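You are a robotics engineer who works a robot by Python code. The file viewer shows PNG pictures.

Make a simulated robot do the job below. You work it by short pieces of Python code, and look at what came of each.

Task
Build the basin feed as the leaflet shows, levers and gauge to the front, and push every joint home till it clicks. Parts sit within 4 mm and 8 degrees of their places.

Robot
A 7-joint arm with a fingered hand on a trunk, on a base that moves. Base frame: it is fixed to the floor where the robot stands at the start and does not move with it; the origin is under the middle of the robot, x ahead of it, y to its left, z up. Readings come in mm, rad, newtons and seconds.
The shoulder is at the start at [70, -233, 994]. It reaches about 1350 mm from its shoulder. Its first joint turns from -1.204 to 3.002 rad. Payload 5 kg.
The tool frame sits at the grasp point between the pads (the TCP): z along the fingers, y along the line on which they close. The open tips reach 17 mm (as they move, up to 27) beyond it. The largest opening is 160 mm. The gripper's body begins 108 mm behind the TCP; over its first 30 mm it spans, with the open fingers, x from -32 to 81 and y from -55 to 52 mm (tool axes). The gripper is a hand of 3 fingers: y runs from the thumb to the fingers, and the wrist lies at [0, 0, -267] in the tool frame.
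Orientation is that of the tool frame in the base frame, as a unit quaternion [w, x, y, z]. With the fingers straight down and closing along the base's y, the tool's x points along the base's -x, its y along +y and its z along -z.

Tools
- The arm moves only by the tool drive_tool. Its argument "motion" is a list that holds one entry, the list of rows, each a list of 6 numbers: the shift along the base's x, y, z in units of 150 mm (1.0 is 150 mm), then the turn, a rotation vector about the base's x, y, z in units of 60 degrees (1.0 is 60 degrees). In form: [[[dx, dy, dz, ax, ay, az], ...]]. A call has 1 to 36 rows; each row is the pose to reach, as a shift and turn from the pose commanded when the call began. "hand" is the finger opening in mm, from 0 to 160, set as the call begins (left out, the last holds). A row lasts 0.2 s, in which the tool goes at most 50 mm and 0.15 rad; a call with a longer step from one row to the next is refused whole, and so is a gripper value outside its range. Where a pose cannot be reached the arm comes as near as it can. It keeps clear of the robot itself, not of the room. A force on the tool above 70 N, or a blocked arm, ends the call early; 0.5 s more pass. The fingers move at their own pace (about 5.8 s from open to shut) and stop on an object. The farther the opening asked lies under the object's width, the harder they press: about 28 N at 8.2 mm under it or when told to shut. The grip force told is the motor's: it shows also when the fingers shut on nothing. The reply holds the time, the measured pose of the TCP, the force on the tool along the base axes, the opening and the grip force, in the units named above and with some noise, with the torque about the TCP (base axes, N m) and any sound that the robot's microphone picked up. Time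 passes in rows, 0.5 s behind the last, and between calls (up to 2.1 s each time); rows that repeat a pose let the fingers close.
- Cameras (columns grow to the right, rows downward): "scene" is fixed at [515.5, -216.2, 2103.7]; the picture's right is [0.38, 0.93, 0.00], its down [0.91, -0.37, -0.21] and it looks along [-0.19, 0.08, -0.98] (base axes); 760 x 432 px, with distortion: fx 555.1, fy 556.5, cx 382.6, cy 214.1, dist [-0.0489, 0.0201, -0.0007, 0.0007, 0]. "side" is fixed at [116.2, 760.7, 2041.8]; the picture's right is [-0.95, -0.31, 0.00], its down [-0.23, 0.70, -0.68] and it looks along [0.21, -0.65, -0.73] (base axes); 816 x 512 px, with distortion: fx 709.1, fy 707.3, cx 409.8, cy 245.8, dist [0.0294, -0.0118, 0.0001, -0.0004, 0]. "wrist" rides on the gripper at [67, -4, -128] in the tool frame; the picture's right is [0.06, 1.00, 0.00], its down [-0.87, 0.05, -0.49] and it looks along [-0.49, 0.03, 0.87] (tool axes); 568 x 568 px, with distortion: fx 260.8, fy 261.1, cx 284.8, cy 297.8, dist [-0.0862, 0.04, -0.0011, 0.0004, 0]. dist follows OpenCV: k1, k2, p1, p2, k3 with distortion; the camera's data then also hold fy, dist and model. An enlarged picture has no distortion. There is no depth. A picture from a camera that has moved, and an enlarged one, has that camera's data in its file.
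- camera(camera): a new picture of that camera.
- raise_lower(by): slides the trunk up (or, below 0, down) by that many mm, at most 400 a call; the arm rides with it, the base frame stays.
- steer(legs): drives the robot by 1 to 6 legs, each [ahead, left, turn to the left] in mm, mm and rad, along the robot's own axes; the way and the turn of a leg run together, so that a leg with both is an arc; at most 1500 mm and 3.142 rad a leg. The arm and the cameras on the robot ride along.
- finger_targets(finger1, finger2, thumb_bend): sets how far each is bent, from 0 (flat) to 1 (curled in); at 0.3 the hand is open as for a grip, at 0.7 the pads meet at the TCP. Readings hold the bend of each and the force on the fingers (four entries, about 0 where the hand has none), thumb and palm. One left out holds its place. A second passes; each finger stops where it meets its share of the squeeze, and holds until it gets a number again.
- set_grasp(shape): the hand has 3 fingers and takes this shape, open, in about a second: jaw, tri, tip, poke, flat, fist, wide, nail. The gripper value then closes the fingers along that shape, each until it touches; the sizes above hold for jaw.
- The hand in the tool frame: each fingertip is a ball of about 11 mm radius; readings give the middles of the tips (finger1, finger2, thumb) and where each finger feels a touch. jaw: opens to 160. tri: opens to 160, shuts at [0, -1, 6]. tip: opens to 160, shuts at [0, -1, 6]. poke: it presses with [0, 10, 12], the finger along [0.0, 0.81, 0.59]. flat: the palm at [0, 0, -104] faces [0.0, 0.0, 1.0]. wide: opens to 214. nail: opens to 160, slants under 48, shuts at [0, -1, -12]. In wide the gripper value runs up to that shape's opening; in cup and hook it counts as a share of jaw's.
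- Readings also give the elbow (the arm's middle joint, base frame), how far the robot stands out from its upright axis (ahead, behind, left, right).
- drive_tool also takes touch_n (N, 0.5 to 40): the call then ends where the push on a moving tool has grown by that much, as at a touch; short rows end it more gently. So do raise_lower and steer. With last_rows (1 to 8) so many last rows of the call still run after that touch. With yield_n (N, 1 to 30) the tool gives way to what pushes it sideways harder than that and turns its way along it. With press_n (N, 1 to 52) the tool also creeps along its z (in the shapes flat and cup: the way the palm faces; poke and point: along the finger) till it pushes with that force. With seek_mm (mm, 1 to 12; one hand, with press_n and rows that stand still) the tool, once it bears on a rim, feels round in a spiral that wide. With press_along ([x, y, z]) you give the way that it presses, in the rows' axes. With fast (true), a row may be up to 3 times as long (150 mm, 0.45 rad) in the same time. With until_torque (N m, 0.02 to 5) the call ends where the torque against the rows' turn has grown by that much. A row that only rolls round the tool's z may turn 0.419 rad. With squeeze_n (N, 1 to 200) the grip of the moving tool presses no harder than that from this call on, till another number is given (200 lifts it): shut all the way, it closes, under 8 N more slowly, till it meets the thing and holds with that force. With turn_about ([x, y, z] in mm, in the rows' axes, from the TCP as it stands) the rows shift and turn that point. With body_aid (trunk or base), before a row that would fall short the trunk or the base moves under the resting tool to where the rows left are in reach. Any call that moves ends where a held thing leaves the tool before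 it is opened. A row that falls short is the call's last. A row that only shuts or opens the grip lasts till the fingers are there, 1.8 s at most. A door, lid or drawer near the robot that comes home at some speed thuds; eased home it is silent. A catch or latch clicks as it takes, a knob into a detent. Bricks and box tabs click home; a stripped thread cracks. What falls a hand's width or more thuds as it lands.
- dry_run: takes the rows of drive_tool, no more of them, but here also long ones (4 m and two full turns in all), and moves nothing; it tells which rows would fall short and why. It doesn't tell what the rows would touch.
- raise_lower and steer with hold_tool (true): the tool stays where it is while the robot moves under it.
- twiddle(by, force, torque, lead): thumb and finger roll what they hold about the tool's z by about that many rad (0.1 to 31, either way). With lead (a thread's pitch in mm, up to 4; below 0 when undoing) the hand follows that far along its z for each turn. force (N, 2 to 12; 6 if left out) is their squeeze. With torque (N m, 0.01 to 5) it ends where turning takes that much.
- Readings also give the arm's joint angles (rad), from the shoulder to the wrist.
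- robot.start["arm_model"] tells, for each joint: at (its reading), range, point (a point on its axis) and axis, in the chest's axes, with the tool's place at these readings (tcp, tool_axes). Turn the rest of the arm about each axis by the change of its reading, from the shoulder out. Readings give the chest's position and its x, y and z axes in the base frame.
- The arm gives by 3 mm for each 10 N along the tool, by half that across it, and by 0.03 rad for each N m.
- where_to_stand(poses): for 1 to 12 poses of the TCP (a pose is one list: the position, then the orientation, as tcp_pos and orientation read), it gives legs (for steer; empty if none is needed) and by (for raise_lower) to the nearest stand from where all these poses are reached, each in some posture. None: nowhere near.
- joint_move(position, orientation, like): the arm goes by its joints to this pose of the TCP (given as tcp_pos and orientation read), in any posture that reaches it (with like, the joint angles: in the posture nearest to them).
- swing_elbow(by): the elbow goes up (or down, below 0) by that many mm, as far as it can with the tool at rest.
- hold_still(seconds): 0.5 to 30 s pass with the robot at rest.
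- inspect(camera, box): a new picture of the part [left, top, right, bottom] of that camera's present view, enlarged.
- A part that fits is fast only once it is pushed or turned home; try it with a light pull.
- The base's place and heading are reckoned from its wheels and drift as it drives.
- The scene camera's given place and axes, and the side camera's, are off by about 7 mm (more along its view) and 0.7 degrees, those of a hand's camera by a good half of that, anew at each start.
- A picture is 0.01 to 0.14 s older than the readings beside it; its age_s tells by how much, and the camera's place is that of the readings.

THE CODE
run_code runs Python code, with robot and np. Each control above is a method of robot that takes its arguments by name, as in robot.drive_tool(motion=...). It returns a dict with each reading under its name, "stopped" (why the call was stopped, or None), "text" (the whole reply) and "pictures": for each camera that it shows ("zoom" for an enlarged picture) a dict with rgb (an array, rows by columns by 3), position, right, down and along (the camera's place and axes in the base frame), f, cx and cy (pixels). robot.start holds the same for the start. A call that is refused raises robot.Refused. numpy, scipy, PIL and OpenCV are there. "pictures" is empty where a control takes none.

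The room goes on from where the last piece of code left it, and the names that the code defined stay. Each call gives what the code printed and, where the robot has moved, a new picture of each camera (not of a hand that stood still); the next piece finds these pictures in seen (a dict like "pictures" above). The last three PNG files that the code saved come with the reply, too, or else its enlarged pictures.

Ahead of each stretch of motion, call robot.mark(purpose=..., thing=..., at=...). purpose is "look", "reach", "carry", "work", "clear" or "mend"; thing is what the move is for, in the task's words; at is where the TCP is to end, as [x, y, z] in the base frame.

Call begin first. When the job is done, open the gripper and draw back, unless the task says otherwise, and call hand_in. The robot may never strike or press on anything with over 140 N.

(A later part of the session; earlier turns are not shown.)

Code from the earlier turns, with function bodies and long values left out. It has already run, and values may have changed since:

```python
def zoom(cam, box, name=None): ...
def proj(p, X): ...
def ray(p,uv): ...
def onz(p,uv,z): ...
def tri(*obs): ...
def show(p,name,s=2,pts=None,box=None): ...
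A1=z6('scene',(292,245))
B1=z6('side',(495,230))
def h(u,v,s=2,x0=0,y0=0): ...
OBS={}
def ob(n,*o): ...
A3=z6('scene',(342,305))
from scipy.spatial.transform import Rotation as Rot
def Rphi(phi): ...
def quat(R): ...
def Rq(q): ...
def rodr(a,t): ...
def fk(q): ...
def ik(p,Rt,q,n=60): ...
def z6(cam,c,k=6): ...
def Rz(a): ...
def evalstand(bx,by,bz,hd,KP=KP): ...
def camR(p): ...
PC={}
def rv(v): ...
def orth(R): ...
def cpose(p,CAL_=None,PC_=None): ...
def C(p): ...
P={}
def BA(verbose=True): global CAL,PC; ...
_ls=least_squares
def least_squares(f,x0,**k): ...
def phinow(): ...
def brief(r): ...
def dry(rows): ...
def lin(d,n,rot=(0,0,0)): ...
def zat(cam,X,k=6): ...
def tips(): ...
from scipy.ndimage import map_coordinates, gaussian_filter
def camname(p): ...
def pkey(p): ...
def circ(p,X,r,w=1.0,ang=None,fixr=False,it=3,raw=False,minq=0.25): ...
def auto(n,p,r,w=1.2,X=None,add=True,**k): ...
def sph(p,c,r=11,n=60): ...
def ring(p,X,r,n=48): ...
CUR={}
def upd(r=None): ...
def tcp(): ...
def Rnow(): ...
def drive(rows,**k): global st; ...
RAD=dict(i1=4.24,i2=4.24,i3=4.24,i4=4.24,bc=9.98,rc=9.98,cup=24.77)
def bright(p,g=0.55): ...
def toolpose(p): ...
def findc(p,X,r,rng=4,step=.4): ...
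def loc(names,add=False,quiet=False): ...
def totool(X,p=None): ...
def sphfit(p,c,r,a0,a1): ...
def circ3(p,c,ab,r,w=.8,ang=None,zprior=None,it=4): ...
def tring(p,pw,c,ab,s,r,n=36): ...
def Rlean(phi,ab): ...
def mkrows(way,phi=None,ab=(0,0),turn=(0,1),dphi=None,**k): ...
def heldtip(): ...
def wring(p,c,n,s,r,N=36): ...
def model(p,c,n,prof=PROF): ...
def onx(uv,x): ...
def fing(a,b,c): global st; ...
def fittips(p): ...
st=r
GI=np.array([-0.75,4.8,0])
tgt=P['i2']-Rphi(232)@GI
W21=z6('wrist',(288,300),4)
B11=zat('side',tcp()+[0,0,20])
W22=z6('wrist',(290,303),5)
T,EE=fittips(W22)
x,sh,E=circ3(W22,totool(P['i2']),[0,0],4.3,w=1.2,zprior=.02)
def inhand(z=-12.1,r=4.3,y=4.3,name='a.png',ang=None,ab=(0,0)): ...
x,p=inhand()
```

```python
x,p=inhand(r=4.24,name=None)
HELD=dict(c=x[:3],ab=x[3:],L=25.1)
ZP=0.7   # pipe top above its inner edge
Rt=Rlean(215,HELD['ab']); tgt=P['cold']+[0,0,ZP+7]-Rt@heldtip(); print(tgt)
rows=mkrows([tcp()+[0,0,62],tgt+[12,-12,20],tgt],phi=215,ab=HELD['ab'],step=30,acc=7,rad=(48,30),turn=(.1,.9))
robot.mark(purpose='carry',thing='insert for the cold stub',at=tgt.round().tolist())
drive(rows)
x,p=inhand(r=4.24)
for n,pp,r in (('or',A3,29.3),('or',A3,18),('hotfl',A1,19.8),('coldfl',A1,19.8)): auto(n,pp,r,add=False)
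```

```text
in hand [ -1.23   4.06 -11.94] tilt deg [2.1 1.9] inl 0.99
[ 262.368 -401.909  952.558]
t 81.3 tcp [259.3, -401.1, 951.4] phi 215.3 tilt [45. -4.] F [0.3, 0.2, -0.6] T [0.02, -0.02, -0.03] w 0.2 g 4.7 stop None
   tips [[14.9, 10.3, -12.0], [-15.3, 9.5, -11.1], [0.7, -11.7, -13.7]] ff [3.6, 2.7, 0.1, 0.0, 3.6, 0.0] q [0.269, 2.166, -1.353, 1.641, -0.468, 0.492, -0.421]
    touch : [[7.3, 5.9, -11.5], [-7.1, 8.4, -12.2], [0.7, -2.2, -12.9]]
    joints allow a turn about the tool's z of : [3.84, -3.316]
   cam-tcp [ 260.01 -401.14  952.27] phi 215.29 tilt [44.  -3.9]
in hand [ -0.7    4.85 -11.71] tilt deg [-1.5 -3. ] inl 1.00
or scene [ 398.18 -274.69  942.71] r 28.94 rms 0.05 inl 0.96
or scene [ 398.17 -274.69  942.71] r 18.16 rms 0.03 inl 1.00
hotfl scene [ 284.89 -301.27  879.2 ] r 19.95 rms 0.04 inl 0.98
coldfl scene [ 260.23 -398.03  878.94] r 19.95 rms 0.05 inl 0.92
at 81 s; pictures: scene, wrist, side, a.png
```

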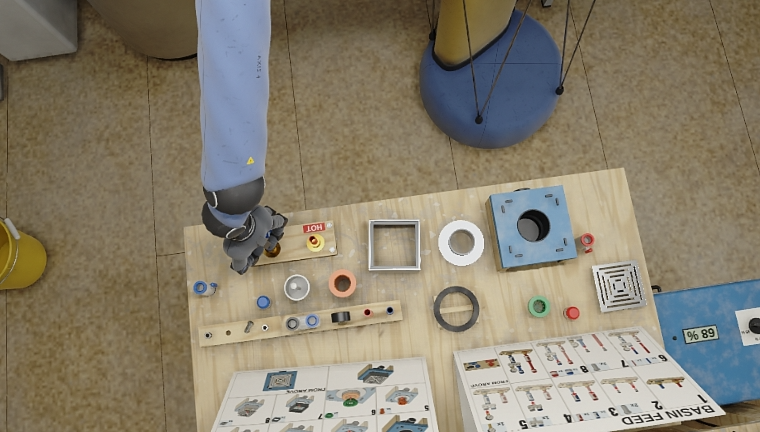

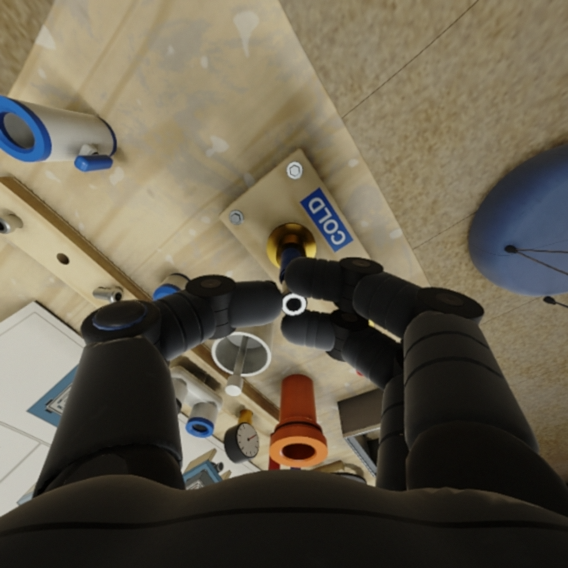

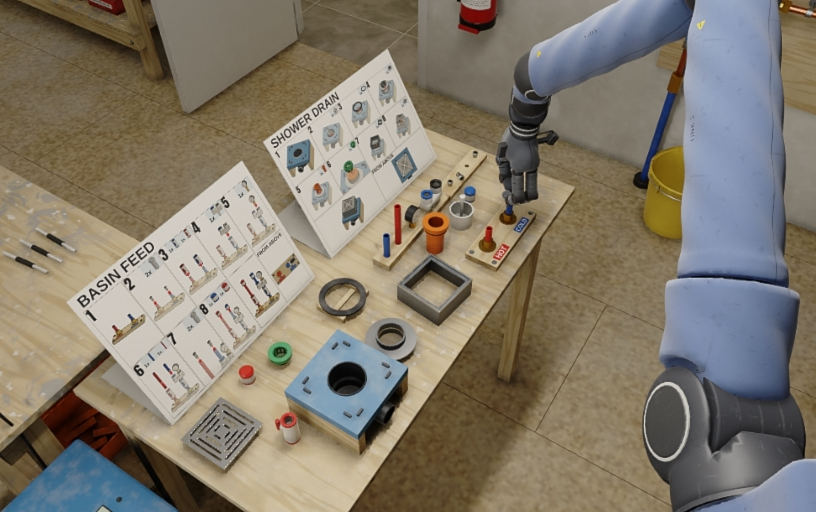

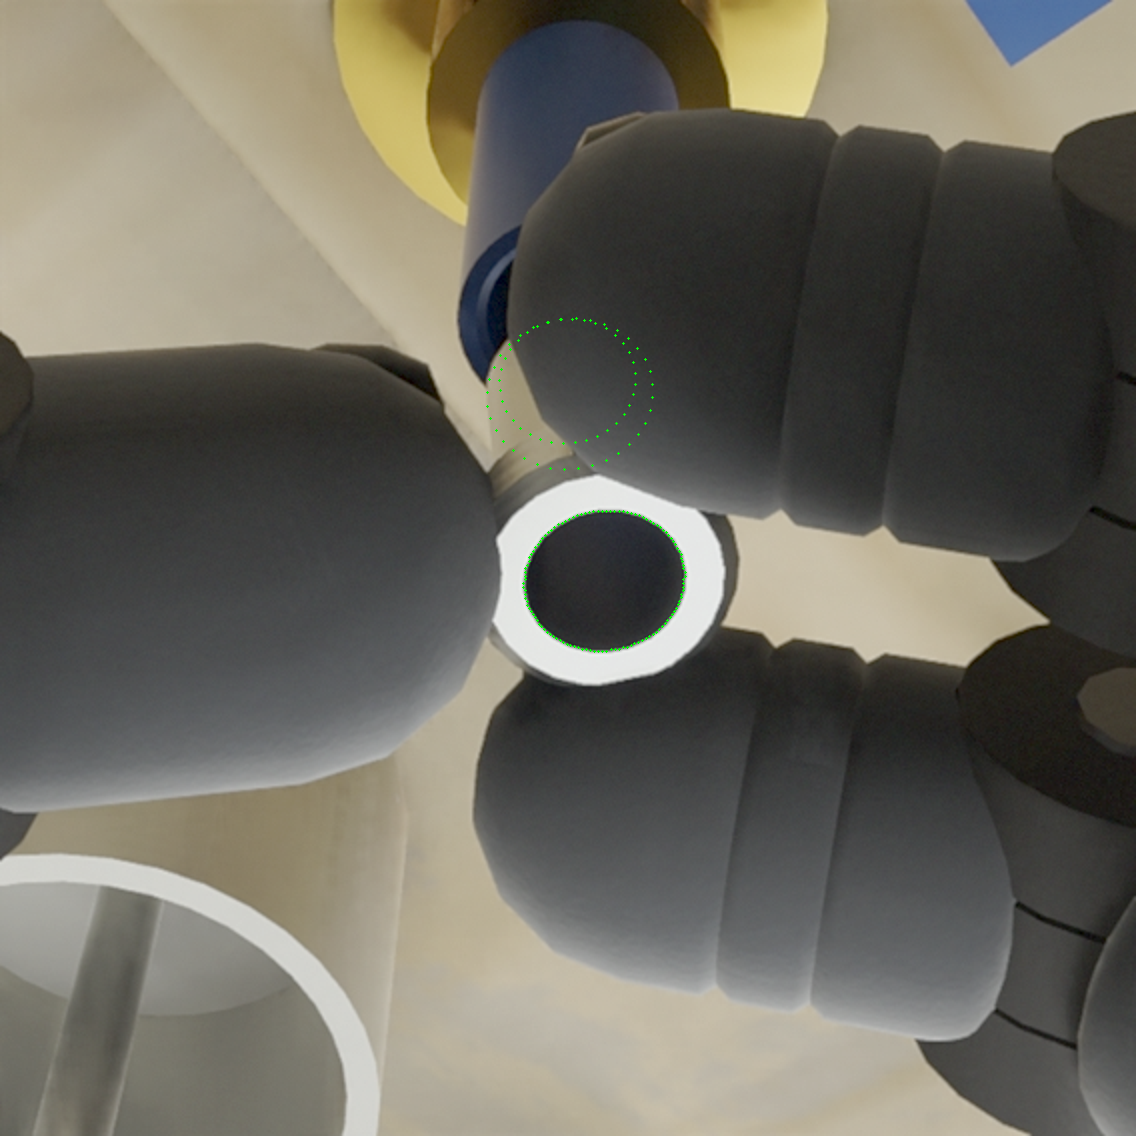

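```python
LAB={'cl':['cl1','cl2','cl3','cl4'],'hl':['hl1','hl2','hl3','hl4']}
def corner(p,n,dbg=False):
    L=LAB[n[:2]]; i=L.index(n); X=P[n].copy(); e1=P[L[(i+1)%4]]-X; e2=P[L[i-1]]-X; e1/=np.linalg.norm(e1); e2/=np.linalg.norm(e2)
    g=np.arange(-6,13,.05); G=X+g[:,None,None]*e1+g[None,:,None]*e2; uv=proj(C(p),G.reshape(-1,3)); H,W=p['rgb'].shape[:2]
    if (uv.min()<0 or uv[:,0].max()>W or uv[:,1].max()>H): return None
    v=np.stack([map_coordinates(p['rgb'][...,k].astype(float),[uv[:,1],uv[:,0]],order=1) for k in range(3)],1).reshape(len(g),len(g),3)
    s=(v[...,2]-v[...,0]) if n[0]=='c' else (v[...,0]-1.25*v[...,1])
    lo,hi=np.percentile(s,15),np.percentile(s,92)
    if hi-lo<25 or hi<15: return None
    m=s>(lo+hi)/2; out=[]
    for mm in (m,m.T):
        cols=(g>4.5)&(g<12); f=g[mm[:,cols].argmax(0)]-.025; A=np.stack([np.ones(cols.sum()),g[cols]],1); co=np.linalg.lstsq(A,f,rcond=None)[0]
        if np.abs(A@co-f).max()>.4 or abs(co[1])>.05 or abs(f.mean())>4.5: return None
        out.append(f.mean())
    return X+out[0]*e1+out[1]*e2
for n in LAB['cl']+LAB['hl']:
    for pp in (A1,B1):
        X=corner(pp,n)
        if X is not None: OBS[n]=[o for o in OBS[n] if o[0] is not pp]; ob(n,(pp,tuple(proj(C(pp),X)[0])))
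        print(n,None if X is None else (X-P[n])[:2].round(2),end=' ')
print()
RAD.update({'or':18.16,'hot':5.55,'cold':5.55})
def loc(names,add=False):
    upd(); raw=tcp(); obs=[]; pw=CUR['pic']; cpose(pw); k=pw['_k']; names=sum([LAB.get(n,[n]) for n in names],[]); skip=[]
    for n in names:
        q=C(pw)
        if (P[n]-q['position'])@q['along']<40: continue
        uv=proj(q,P[n])[0]
        if not(8<uv[0]<560 and 8<uv[1]<470): continue
        p=z6('wrist',uv,4 if RAD.get(n,0)<12 else 2.5)
        if n[:2] in LAB and n[2:].isdigit():
            X=corner(p,n)
            if X is not None: obs.append((n,p,proj(C(p),X)[0]))
            else: skip.append(n)
            continue
        X=findc(p,P[n],RAD[n]); X,rr,rms,sh,E=circ(p,X,RAD[n],.7)
        if sh>.6 and abs(rr-RAD[n])<.12+.015*RAD[n]: obs.append((n,p,proj(C(p),X)[0]))
        else: skip.append(n)
    while True:
        def f(x):
            r=[x/np.array([1.5,1.5,1.5,.003,.003,.003])]
            for n,p,uv in obs:
                o,R=cpose(p,None,{p['_k']:x}); d=(P[n]-o)@R; r.append((np.array([p['f']*d[0]/d[2]+p['cx'],p['f']*d[1]/d[2]+p['cy']])-uv)*d[2]/p['f']/.09)
            return np.concatenate(r)
        s=_ls(f,np.zeros(6),x_scale=[1,1,1,.001,.001,.001]); e=np.abs(f(s.x)[6:]).reshape(-1,2).max(1)*.09 if obs else np.zeros(1)
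        if e.max()>.3 and len(obs)>3: skip.append(obs.pop(int(e.argmax()))[0]+'!')
        else: break
    PC[k]=s.x
    for n,p,uv in obs:
        PC[p['_k']]=s.x
        if add: ob(n,(p,tuple(uv)))
    CUR['p'],CUR['R']=toolpose(pw)
    print('loc',[o[0] for o in obs],'skip',skip,'res %.2f'%e.max(),'true',tcp().round(2),'minus raw',(tcp()-raw).round(2),'phi %.2f'%phinow(),'tilt',(Rnow()[:2,2]*1000).round(1))
loc(['cl','hl','cup','or','bv','bc','i1'],add=True)
x,p=inhand(r=4.24,name=None); HELD.update(c=x[:3],ab=x[3:])
print('tip minus stub',tcp()+Rnow()@heldtip()-P['cold'])
show(bright(p),'a.png',pts=np.concatenate([tring(p,p,x[:3],x[3:],25.1,4.2),ring(p,P['cold'],5.55),ring(p,P['cold'],7.7),ring(p,P['coldfl'],19.95)]))
B12=zat('side',P['cold']); show(bright(B12,.7),'b.png',5,box=(308,130,508,330),pts=np.concatenate([tring(B12,p,x[:3],x[3:],25.1,4.2),ring(B12,P['cold'],5.55)]))
A12=zat('scene',P['cold']); show(bright(A12,.7),'c.png',5,box=(280,110,480,310),pts=np.concatenate([tring(A12,p,x[:3],x[3:],0,4.24),ring(A12,P['cold'],5.55)]))
```

```text
cl1 [-0.06 -0.07] cl1 [0.11 0.14] cl2 [-0.09 -0.03] cl2 [ 0.1  -0.02] cl3 [ 0.   -0.01] cl3 [0.1  0.04] cl4 [-0.13 -0.08] cl4 [0.02 0.13] hl1 [-0.15 -0.05] hl1 [0.07 0.07] hl2 [-0.13 -0.08] hl2 [ 0.03 -0.09] hl3 [ 0.11 -0.15] hl3 [ 0.2  -0.15] hl4 [ 0.08 -0.1 ] hl4 [0.24 0.02] 
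loc ['cl1', 'cl2', 'cl3', 'cl4', 'cup', 'or', 'bv'] skip ['hl1', 'hl2', 'hl3', 'hl4', 'bc'] res 0.11 true [ 261.54 -400.87  952.07] minus raw [ 1.53  0.27 -0.2 ] phi 215.30 tilt [45.2 -9.2]
in hand [ -0.71   4.85 -11.69] tilt deg [-1.5 -3. ] inl 1.00
tip minus stub [0.768 0.481 7.044]
at 81 s; pictures: a.png, b.png, c.png
```

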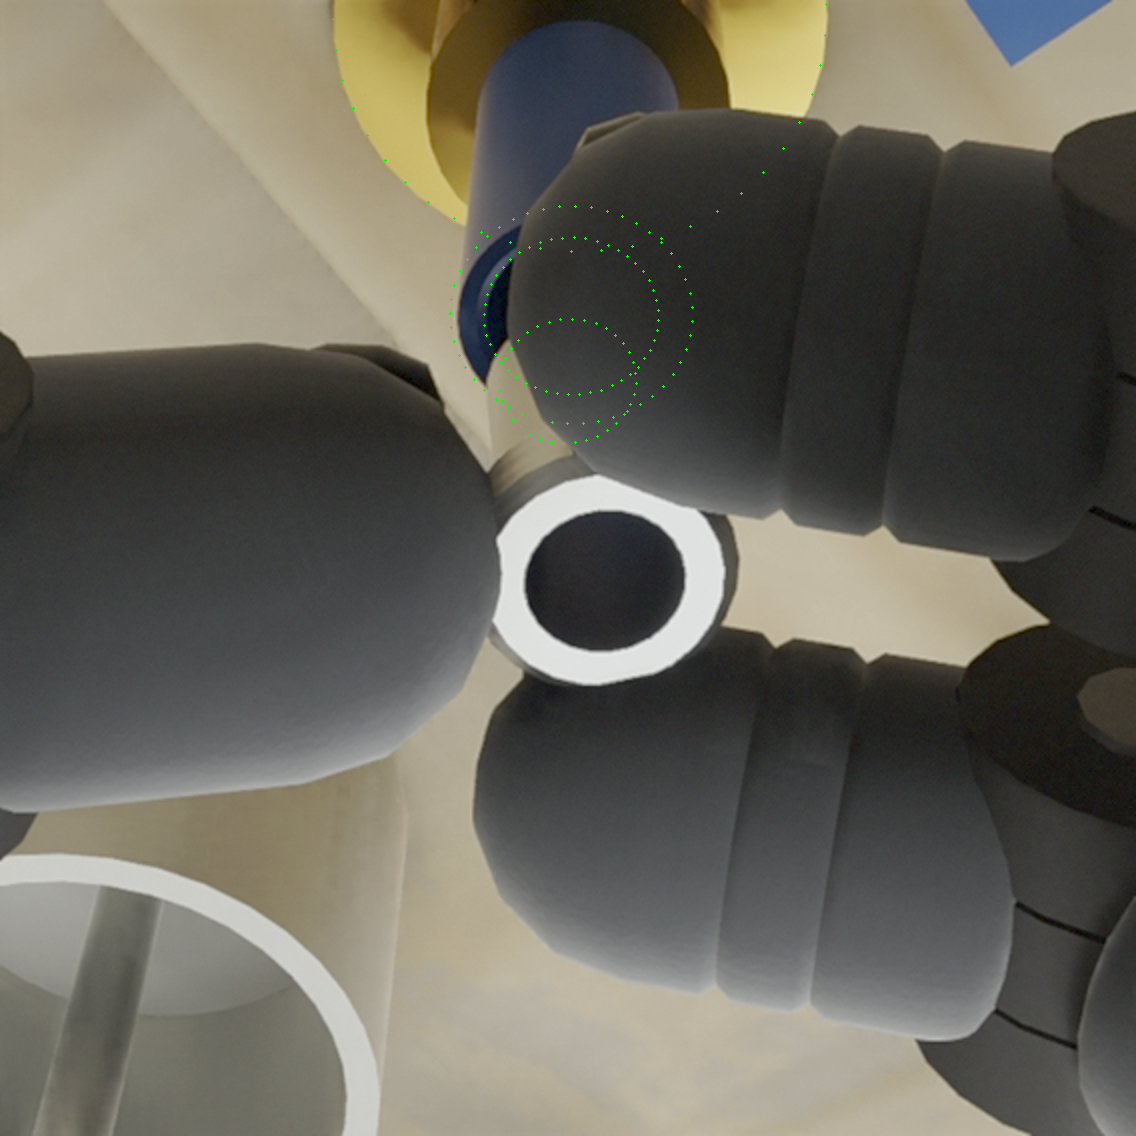

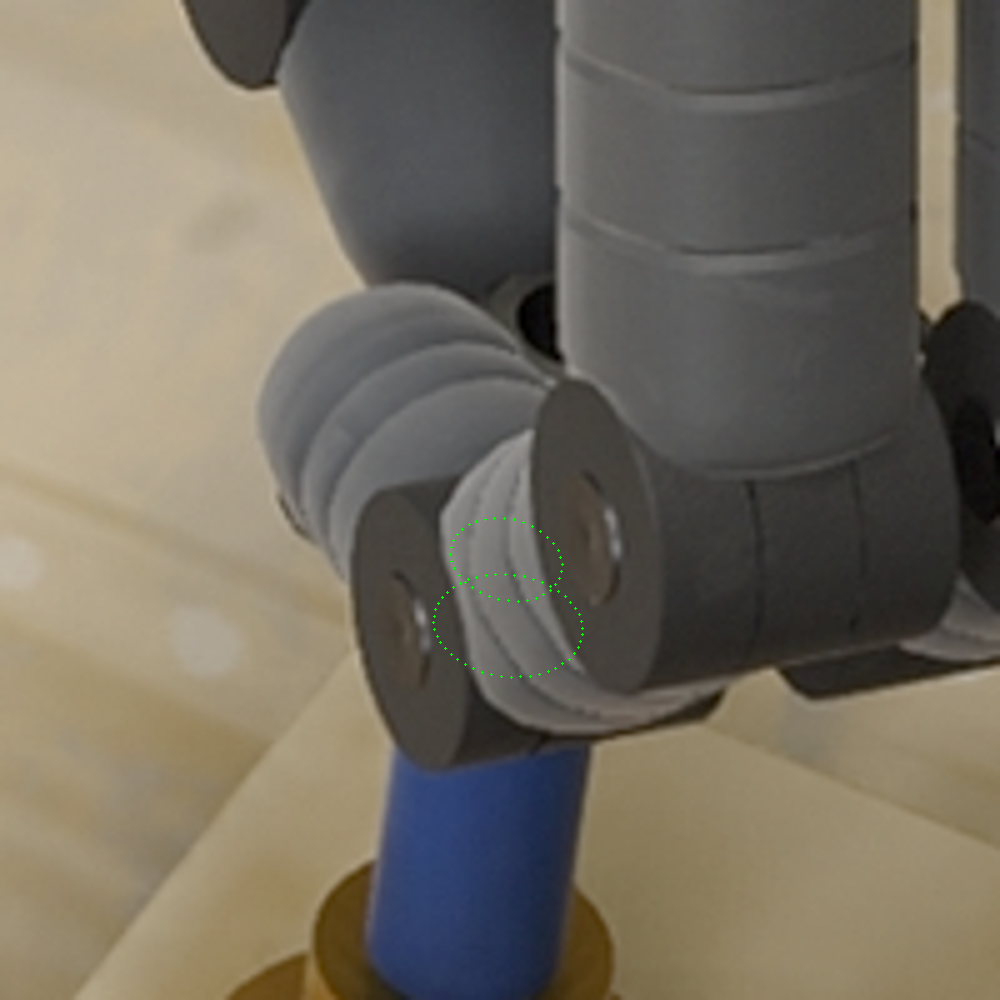

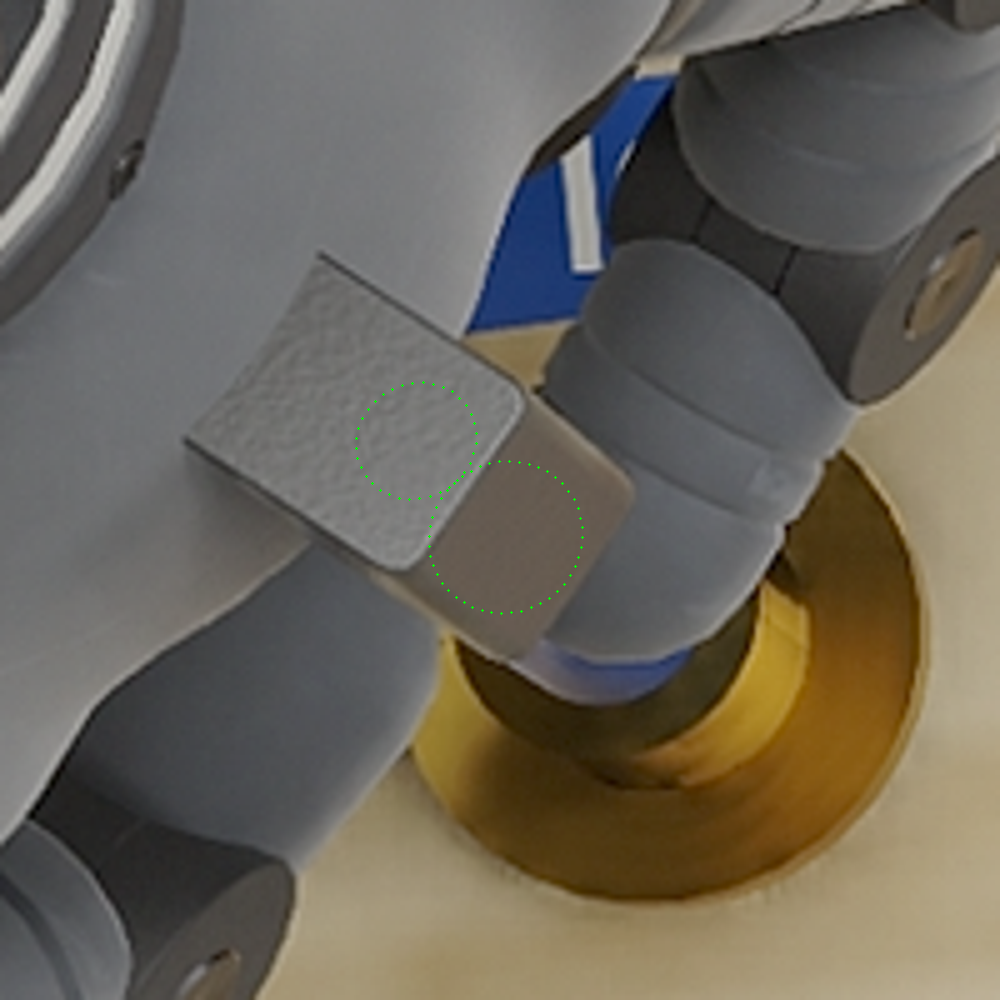

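```python
def rows_pt(pt,seq,Rt,fr=None):
    """rows that take the tool point pt through the world places seq, turning to Rt by the shares fr"""
    p0,R0=tcp(),Rnow(); w=Rot.from_matrix(Rt@R0.T).as_rotvec(); rows=[]
    for i,X in enumerate(seq):
        f=1 if fr is None or i>=len(fr) else fr[i]; R=rv(w*f)@R0
        rows.append(np.r_[(np.array(X)-R@pt-p0)/150,w*f/np.radians(60)])
    return rows
TOP=P['cold']+[0,0,ZP]
Rt=Rlean(215.3,HELD['ab']*.8)
rows=rows_pt(heldtip(),[TOP+[0,0,z] for z in (5,3,1,-2,-6,-10,-14,-17)],Rt,fr=(.5,1))
robot.mark(purpose='work',thing='insert into the cold stub',at=(TOP+[0,0,-17]-Rt@heldtip()).round().tolist())
drive(rows,touch_n=4)
loc(['cl','cup','or','bv'])
x,p=inhand(r=4.24); HELD.update(c=x[:3],ab=x[3:])
print('tip minus top',tcp()+Rnow()@heldtip()-TOP,'top',tcp()+Rnow()@x[:3]-TOP)
```

```text
t 83.2 tcp [261.3, -400.8, 930.6] phi 215.4 tilt [-40.  19.] F [1.4, 0.0, -0.4] T [-0.01, -0.02, 0.01] w 0.2 g 4.3 stop None
   tips [[14.9, 10.3, -12.0], [-15.3, 9.5, -11.1], [0.7, -11.7, -13.7]] ff [3.9, 2.8, 0.0, 0.0, 3.6, 0.0] q [0.194, 2.115, -1.297, 1.583, -0.531, 0.541, -0.433]
    touch : [[7.1, 5.9, -12.2], [-5.3, 8.0, -11.8], [0.4, -2.0, -13.7]]
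    joints allow a turn about the tool's z of : [3.84, -3.316]
   cam-tcp [ 261.26 -400.28  930.17] phi 215.38 tilt [-36.3  22.4]
loc ['cl1', 'cl2', 'cl4', 'cup'] skip ['cl3'] res 0.06 true [ 262.33 -401.42  930.61] minus raw [ 1.06 -1.15  0.44] phi 215.30 tilt [-35.7  21.7]
in hand [ -0.99   4.89 -11.14] tilt deg [-0.8 -3.1] inl 1.00
tip minus top [  0.427   0.339 -15.477] top [0.262 0.699 9.62 ]
at 83 s; pictures: scene, wrist, side, a.png
```

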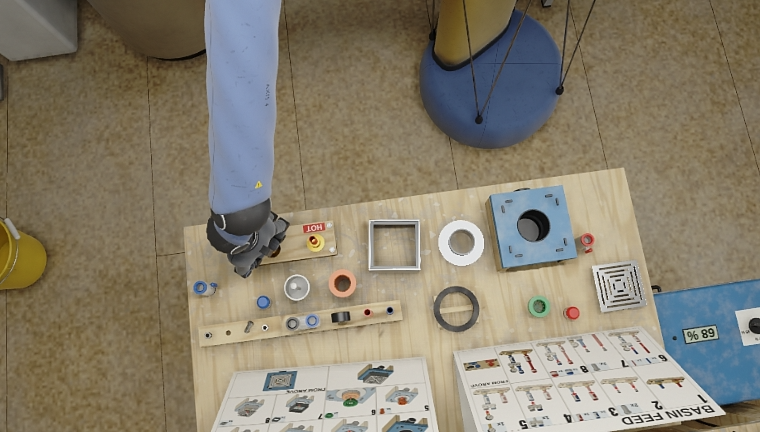

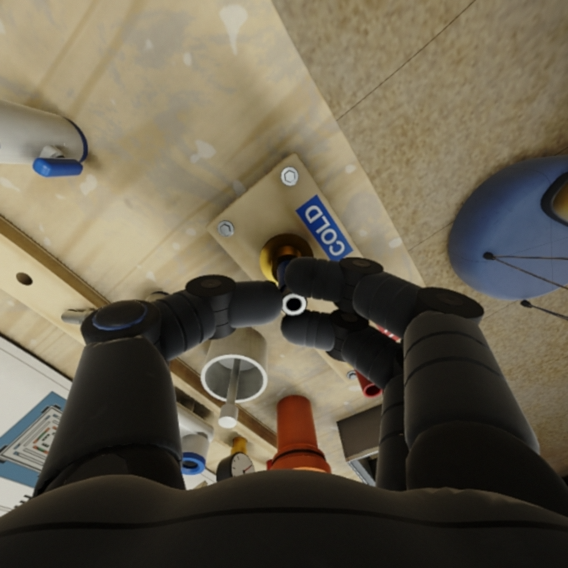

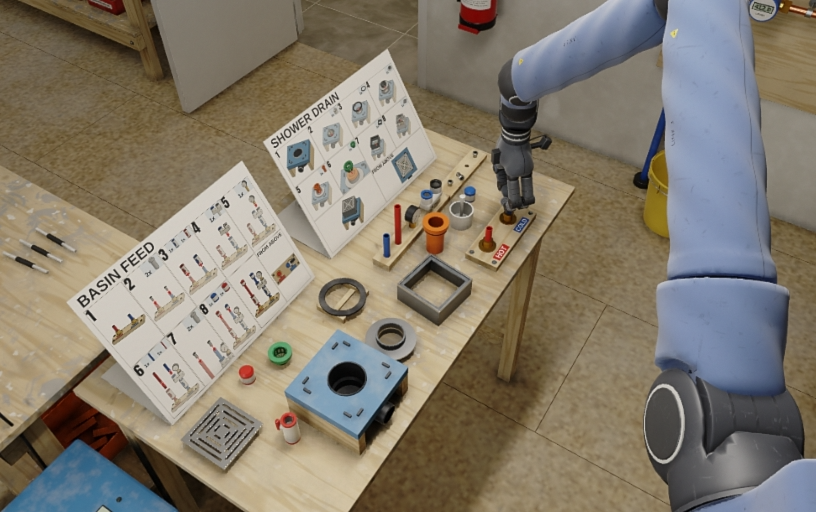

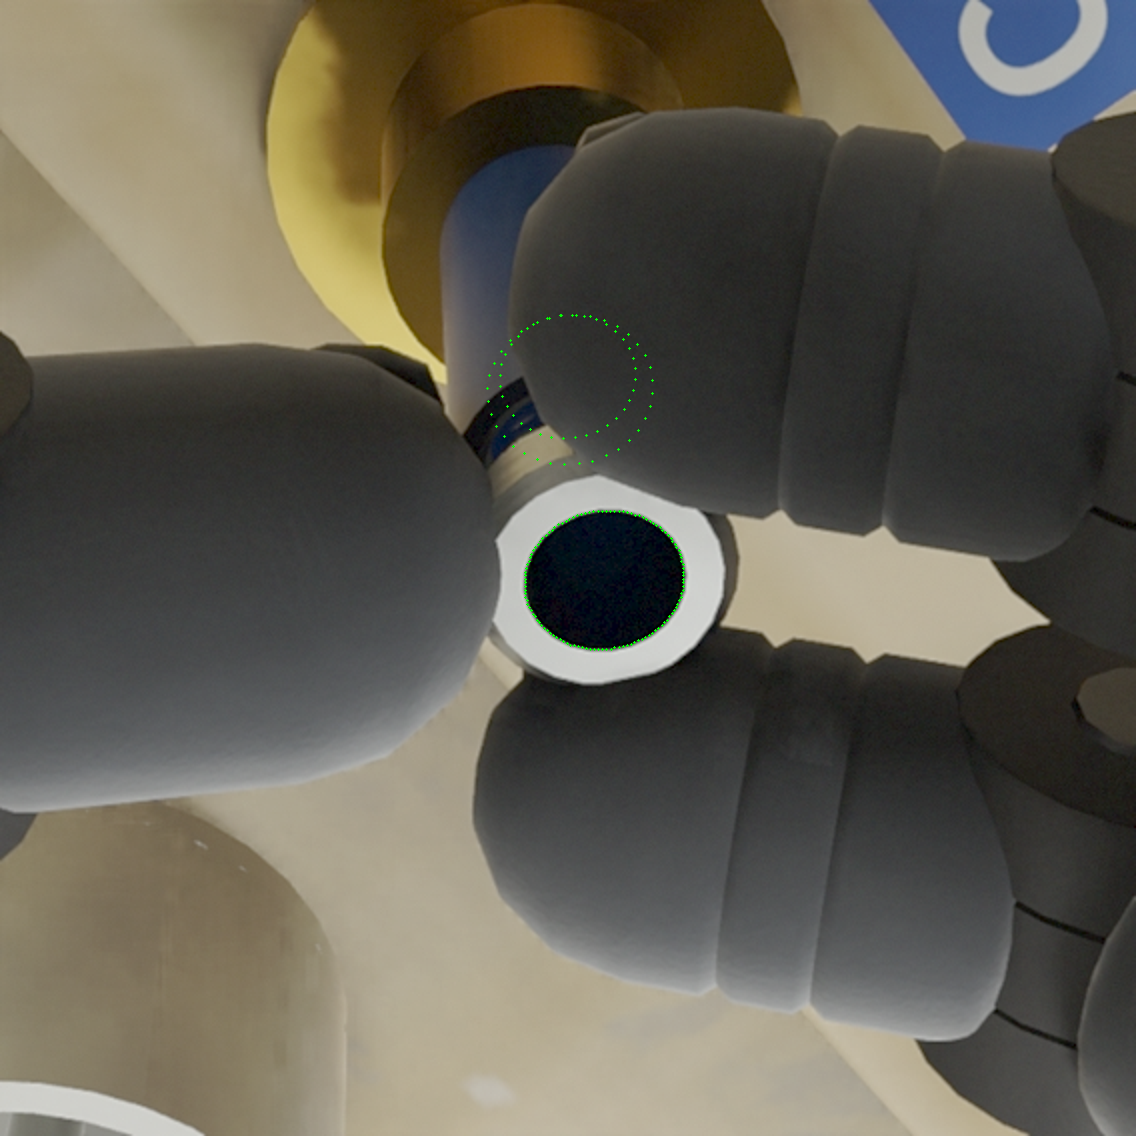

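```python
rows=rows_pt(HELD['c'],[TOP+[0,0,z] for z in (7.5,5.5,4.0)],Rlean(215.3,HELD['ab']*.3),fr=(.4,.8,1))
drive(rows); print(st['text'])
loc(['cl','cup','or','bv'])
x,p=inhand(r=4.24); HELD.update(c=x[:3],ab=x[3:])
print('top',tcp()+Rnow()@x[:3]-TOP)
```

```text
t 84.2 tcp [261.1, -402.3, 926.4] phi 215.3 tilt [-18.  11.] F [0.8, 2.4, 4.3] T [0.03, -0.03, 0.01] w 0.2 g 5.5 stop None
   tips [[15.0, 9.1, -12.4], [-14.0, 8.1, -13.3], [0.7, -11.7, -13.7]] ff [4.3, 5.4, 0.0, 0.0, 3.5, 0.0] q [0.209, 2.112, -1.316, 1.588, -0.51, 0.522, -0.429]
    touch : [[7.6, 5.8, -10.7], [-6.2, 5.1, -10.2], [0.6, -1.9, -12.6]]
    joints allow a turn about the tool's z of : [3.84, -3.316]
   cam-tcp [ 260.53 -402.03  925.86] phi 215.31 tilt [-18.3  13.9]
time: 84.2
tcp_pos: [261.1, -402.3, 926.4]
orientation: [-0.007, -0.303, 0.953, 0.008]
ft_force: [0.8, 2.4, 4.3]
torque: [0.03, -0.03, 0.01]
width: 0.2
grip_force: 5.5
shape: nail
bend: [0.75, 0.75, 0.85]
finger forces: [4.3, 5.4, 0.0, 0.0, 3.5, 0.0]
fingertips: [[15.0, 9.1, -12.4], [-14.0, 8.1, -13.3], [0.7, -11.7, -13.7]]
touch: [[7.6, 5.8, -10.7], [-6.2, 5.1, -10.2], [0.6, -1.9, -12.6]]
joint angles: [0.209, 2.112, -1.316, 1.588, -0.51, 0.522, -0.429]
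elbow: [17.0, -180.1, 1587.5]
joints allow a turn about the tool's z of: [3.84, -3.316]
trunk travel left (down, up): [-725.0, 215.0]
robot x, y, heading: [-230.5, 513.7, 0.31]
stands out: [280.0, 280.0, 280.0, 1102.0]
chest position: [-228.3, 502.9, 1335.6]
chest axes: [[0.9526, 0.3042, -0.0009], [-0.3042, 0.9526, 0.0066], [0.0028, -0.006, 1.0]]
loc ['cl1', 'cl4', 'cup'] skip ['cl2', 'cl3'] res 0.05 true [ 262.42 -402.51  925.66] minus raw [ 1.89 -0.48 -0.21] phi 215.30 tilt [-17.8  13.4]
in hand [ -1.12   5.31 -11.3 ] tilt deg [-1.9 -2.1] inl 1.00
top [0.011 0.117 4.762]
at 84 s; pictures: scene, wrist, side, a.png
```

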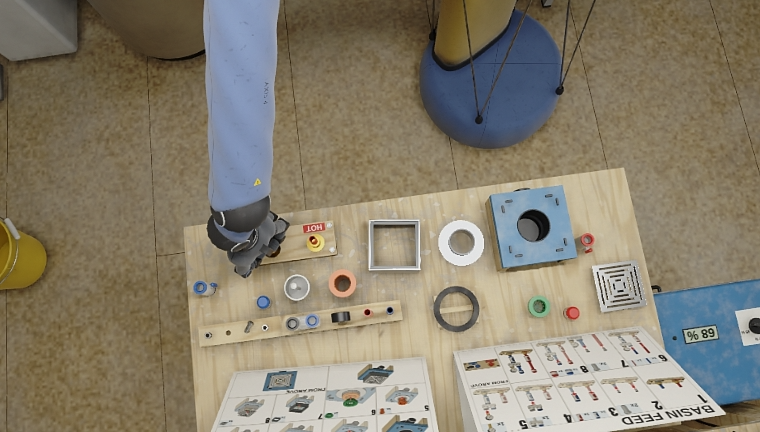

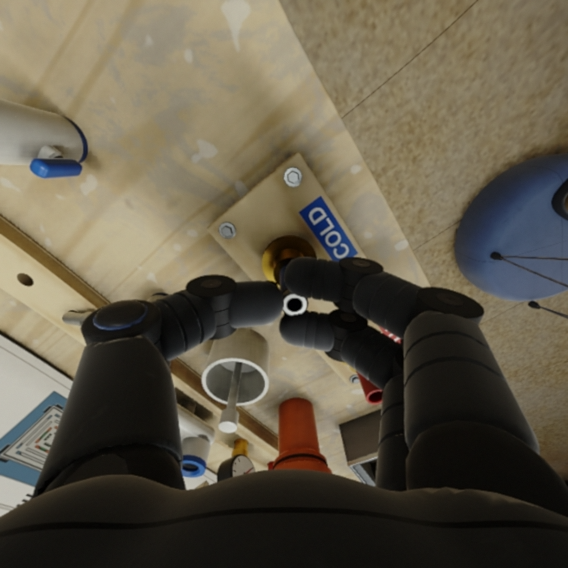

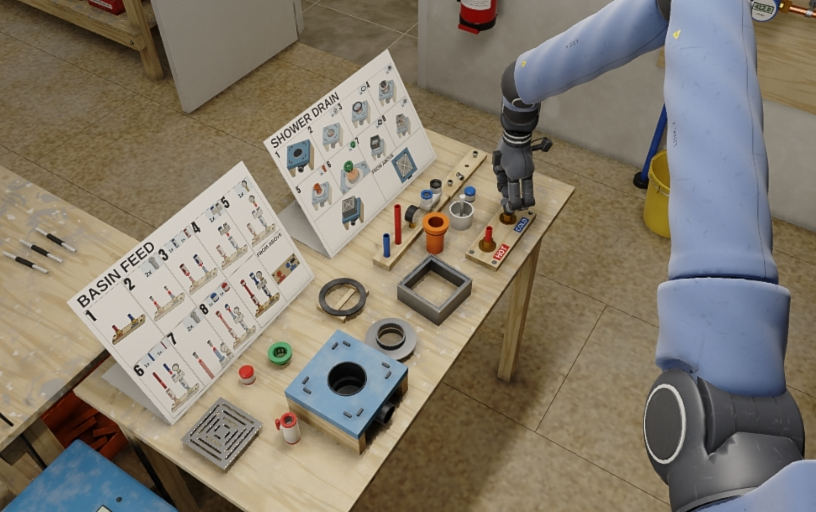

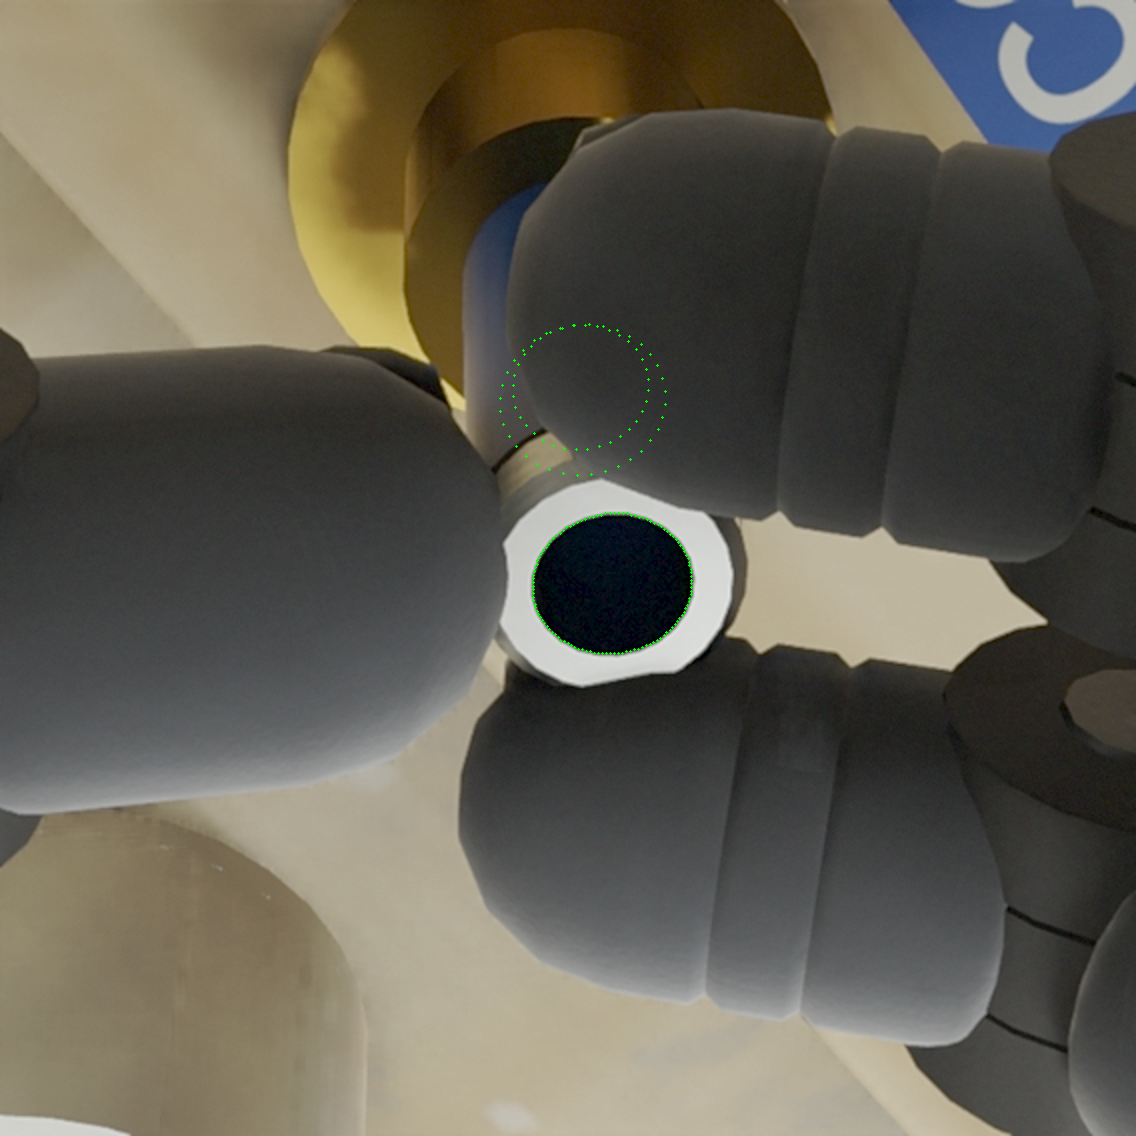

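```python
RAD.pop('i2',None)
GI=np.array([-1.0,4.3,0])
tgt=P['i1']-Rphi(228)@GI; tgt[2]=892
robot.mark(purpose='clear',thing='insert in the cold stub',at=(tcp()+[0,0,2]).round().tolist())
p0,R0=tcp(),Rnow()
drive(lin([0,0,1.2],1),hand=14,squeeze_n=10)
CUR.update(p=p0,R=R0)
robot.mark(purpose='reach',thing='insert for the hot stub',at=tgt.round().tolist())
drive(mkrows([tcp()+[0,0,34],tgt+[0,0,45],tgt],phi=228,step=36,acc=10,rad=(16,35),turn=(.08,.9)))
loc(['i1','i4','bv','bc'],add=True); print(totool(P['i1']))
B13=zat('side',P['cold']); X,rr,rms,sh,E=circ(B13,TOP+[0,0,5.1],4.13); A13=zat('scene',P['cold'])
print(X-TOP,rr,sh)
show(bright(B13,.8),'a.png',5,box=(308,130,508,330))
W21=z6('wrist',(288,300),4); T,EE=fittips(W21)
```

```text
t 85.0 tcp [259.2, -402.7, 924.1] phi 215.3 tilt [-17.  14.] F [0.2, 0.0, -0.3] T [0.0, 0.0, -0.02] w 13.5 g 0.0 stop None
   tips [[14.8, 18.5, -12.1], [-14.4, 17.4, -11.9], [-0.3, -19.5, -13.6]] ff [0.1, 0.0, 0.0, 0.0, 0.0, 0.0] q [0.209, 2.112, -1.316, 1.59, -0.51, 0.52, -0.429]
    joints allow a turn about the tool's z of : [3.84, -3.316]
   cam-tcp [ 260.67 -402.74  923.74] phi 215.34 tilt [-18.6  13.6]
t 89.2 tcp [387.6, -593.9, 892.3] phi 227.8 tilt [ 1. -2.] F [-0.4, -0.7, -0.8] T [0.01, 0.01, -0.01] w 13.9 g 0.0 stop None
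   tips [[14.8, 18.5, -12.1], [-15.5, 18.7, -10.8], [-0.3, -18.9, -12.8]] ff [0.1, 0.0, 0.0, 0.0, 0.0, 0.0] q [-0.627, 1.808, -0.721, 0.745, -0.379, 0.979, -0.665]
    joints allow a turn about the tool's z of : [4.189, -3.316]
   cam-tcp [ 388.42 -593.46  891.06] phi 228.03 tilt [-0.1 -2.6]
loc ['i1', 'bv'] skip ['i4', 'bc'] res 0.03 true [ 389.53 -594.14  892.27] minus raw [ 1.11 -0.68  1.22] phi 227.86 tilt [-1.3 -3. ]
[-1.393  2.886  4.918]
[-0.534 -0.146  5.1  ] 4.148168539998903 1.0
  tip [14.24 17.01 -8.96] 10.12
  tip [-16.31  17.6   -7.83] 10.32
  tip [ -0.66 -18.42  -9.73] 11.17
at 89 s; pictures: scene, wrist, side, a.png
```

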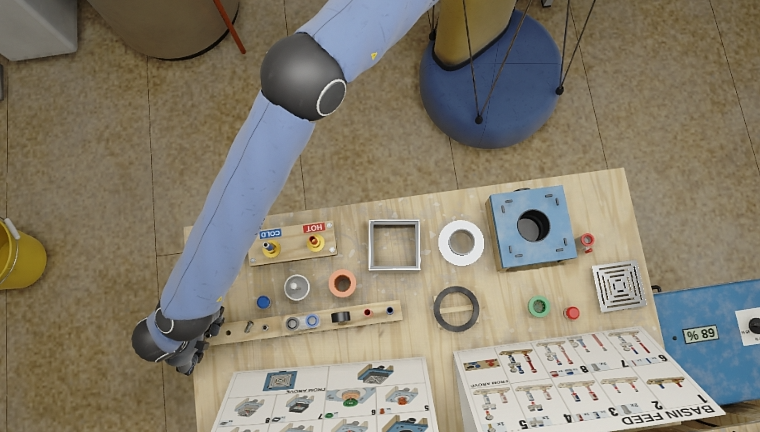

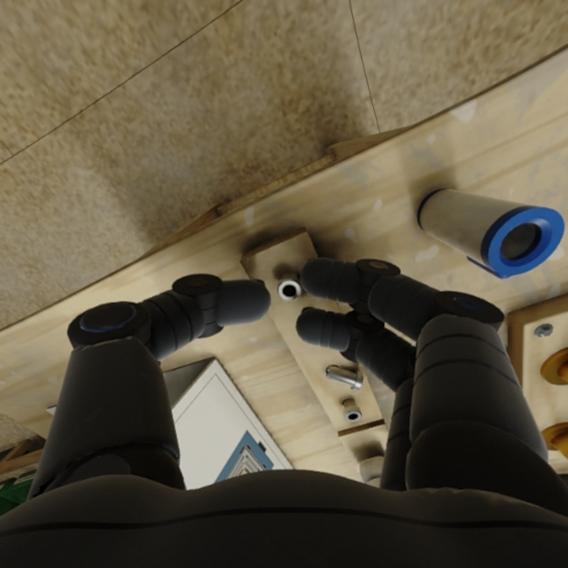

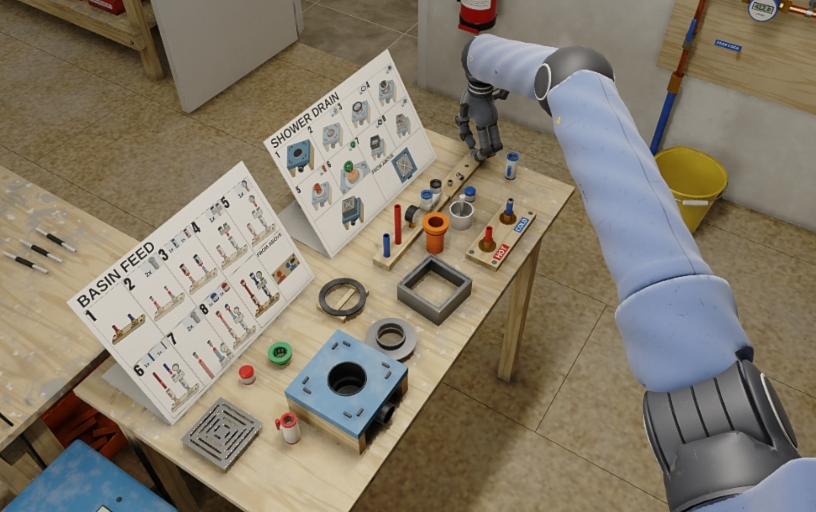

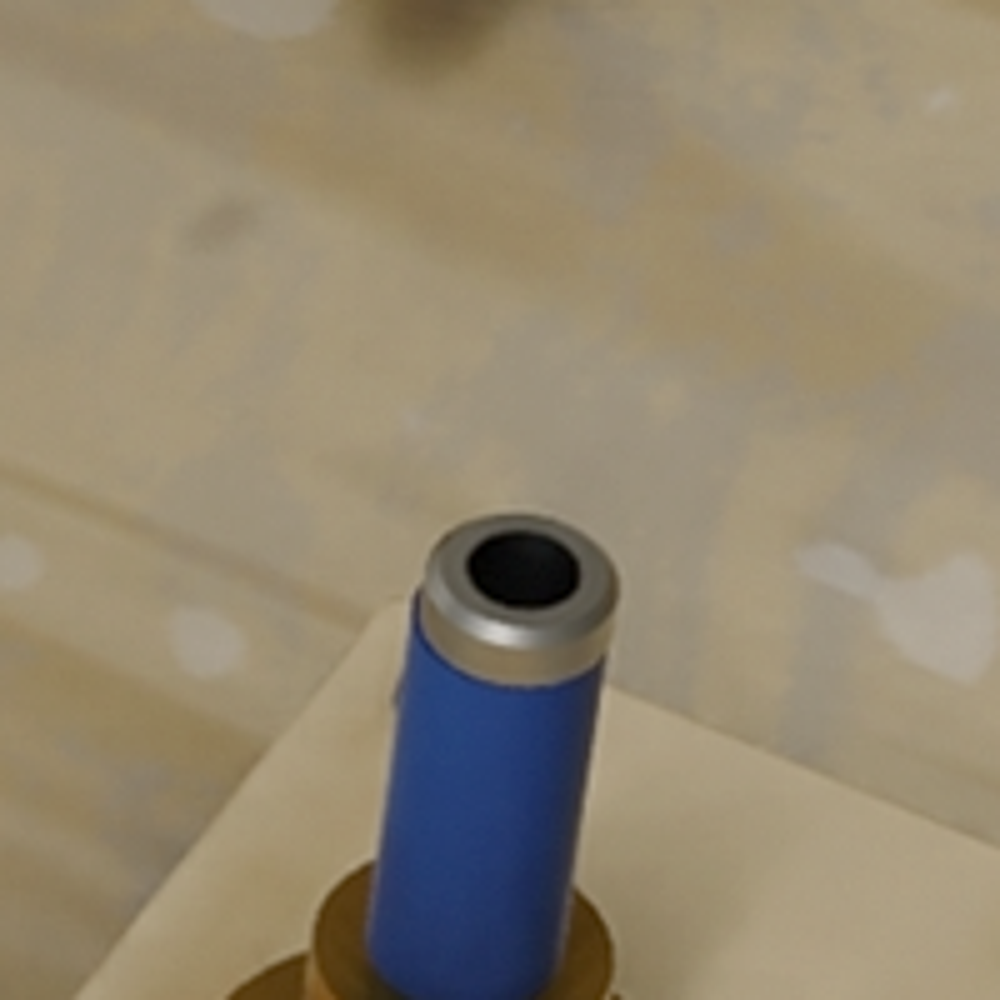

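```python
tgt=P['i1']-Rphi(228)@GI; tgt[2]=876.3
robot.mark(purpose='reach',thing='insert for the hot stub',at=tgt.round().tolist())
drive(mkrows([tgt+[0,0,10],tgt],phi=228,step=6,acc=4,rad=4,turn=(0,.5)))
loc(['i1','i4','bv']); e=totool(P['i1'])-[GI[0],GI[1],-12.0]; print('off',e)
if np.linalg.norm(e[:2])<1.6 and abs(e[2])<2:
    drive(lin(Rnow()@(e*.8),1)*4,hand=3,squeeze_n=5)
    loc(['i4','bv']); x,p=inhand(r=4.24)
```

```text
t 90.5 tcp [391.7, -596.4, 876.0] phi 228.4 tilt [1. 7.] F [-0.6, 0.0, 0.3] T [0.0, -0.02, -0.04] w 13.9 g 0.0 stop None
   tips [[14.8, 18.5, -12.1], [-15.5, 18.7, -10.8], [-0.3, -18.9, -12.8]] ff [0.1, 0.1, 0.0, 0.0, 0.1, 0.0] q [-0.752, 1.789, -0.623, 0.702, -0.335, 1.005, -0.641]
    joints allow a turn about the tool's z of : [4.014, -3.142]
   cam-tcp [ 391.07 -596.81  876.24] phi 228.39 tilt [2.1 6.6]
loc ['i1', 'i4'] skip [] res 0.03 true [ 392.58 -596.11  876.16] minus raw [ 1.51  0.71 -0.09] phi 228.13 tilt [2.7 7.1]
off [0.101 2.192 0.835]
at 90 s; pictures: scene, wrist, side, 458_zoom.png, 459_zoom.png
```

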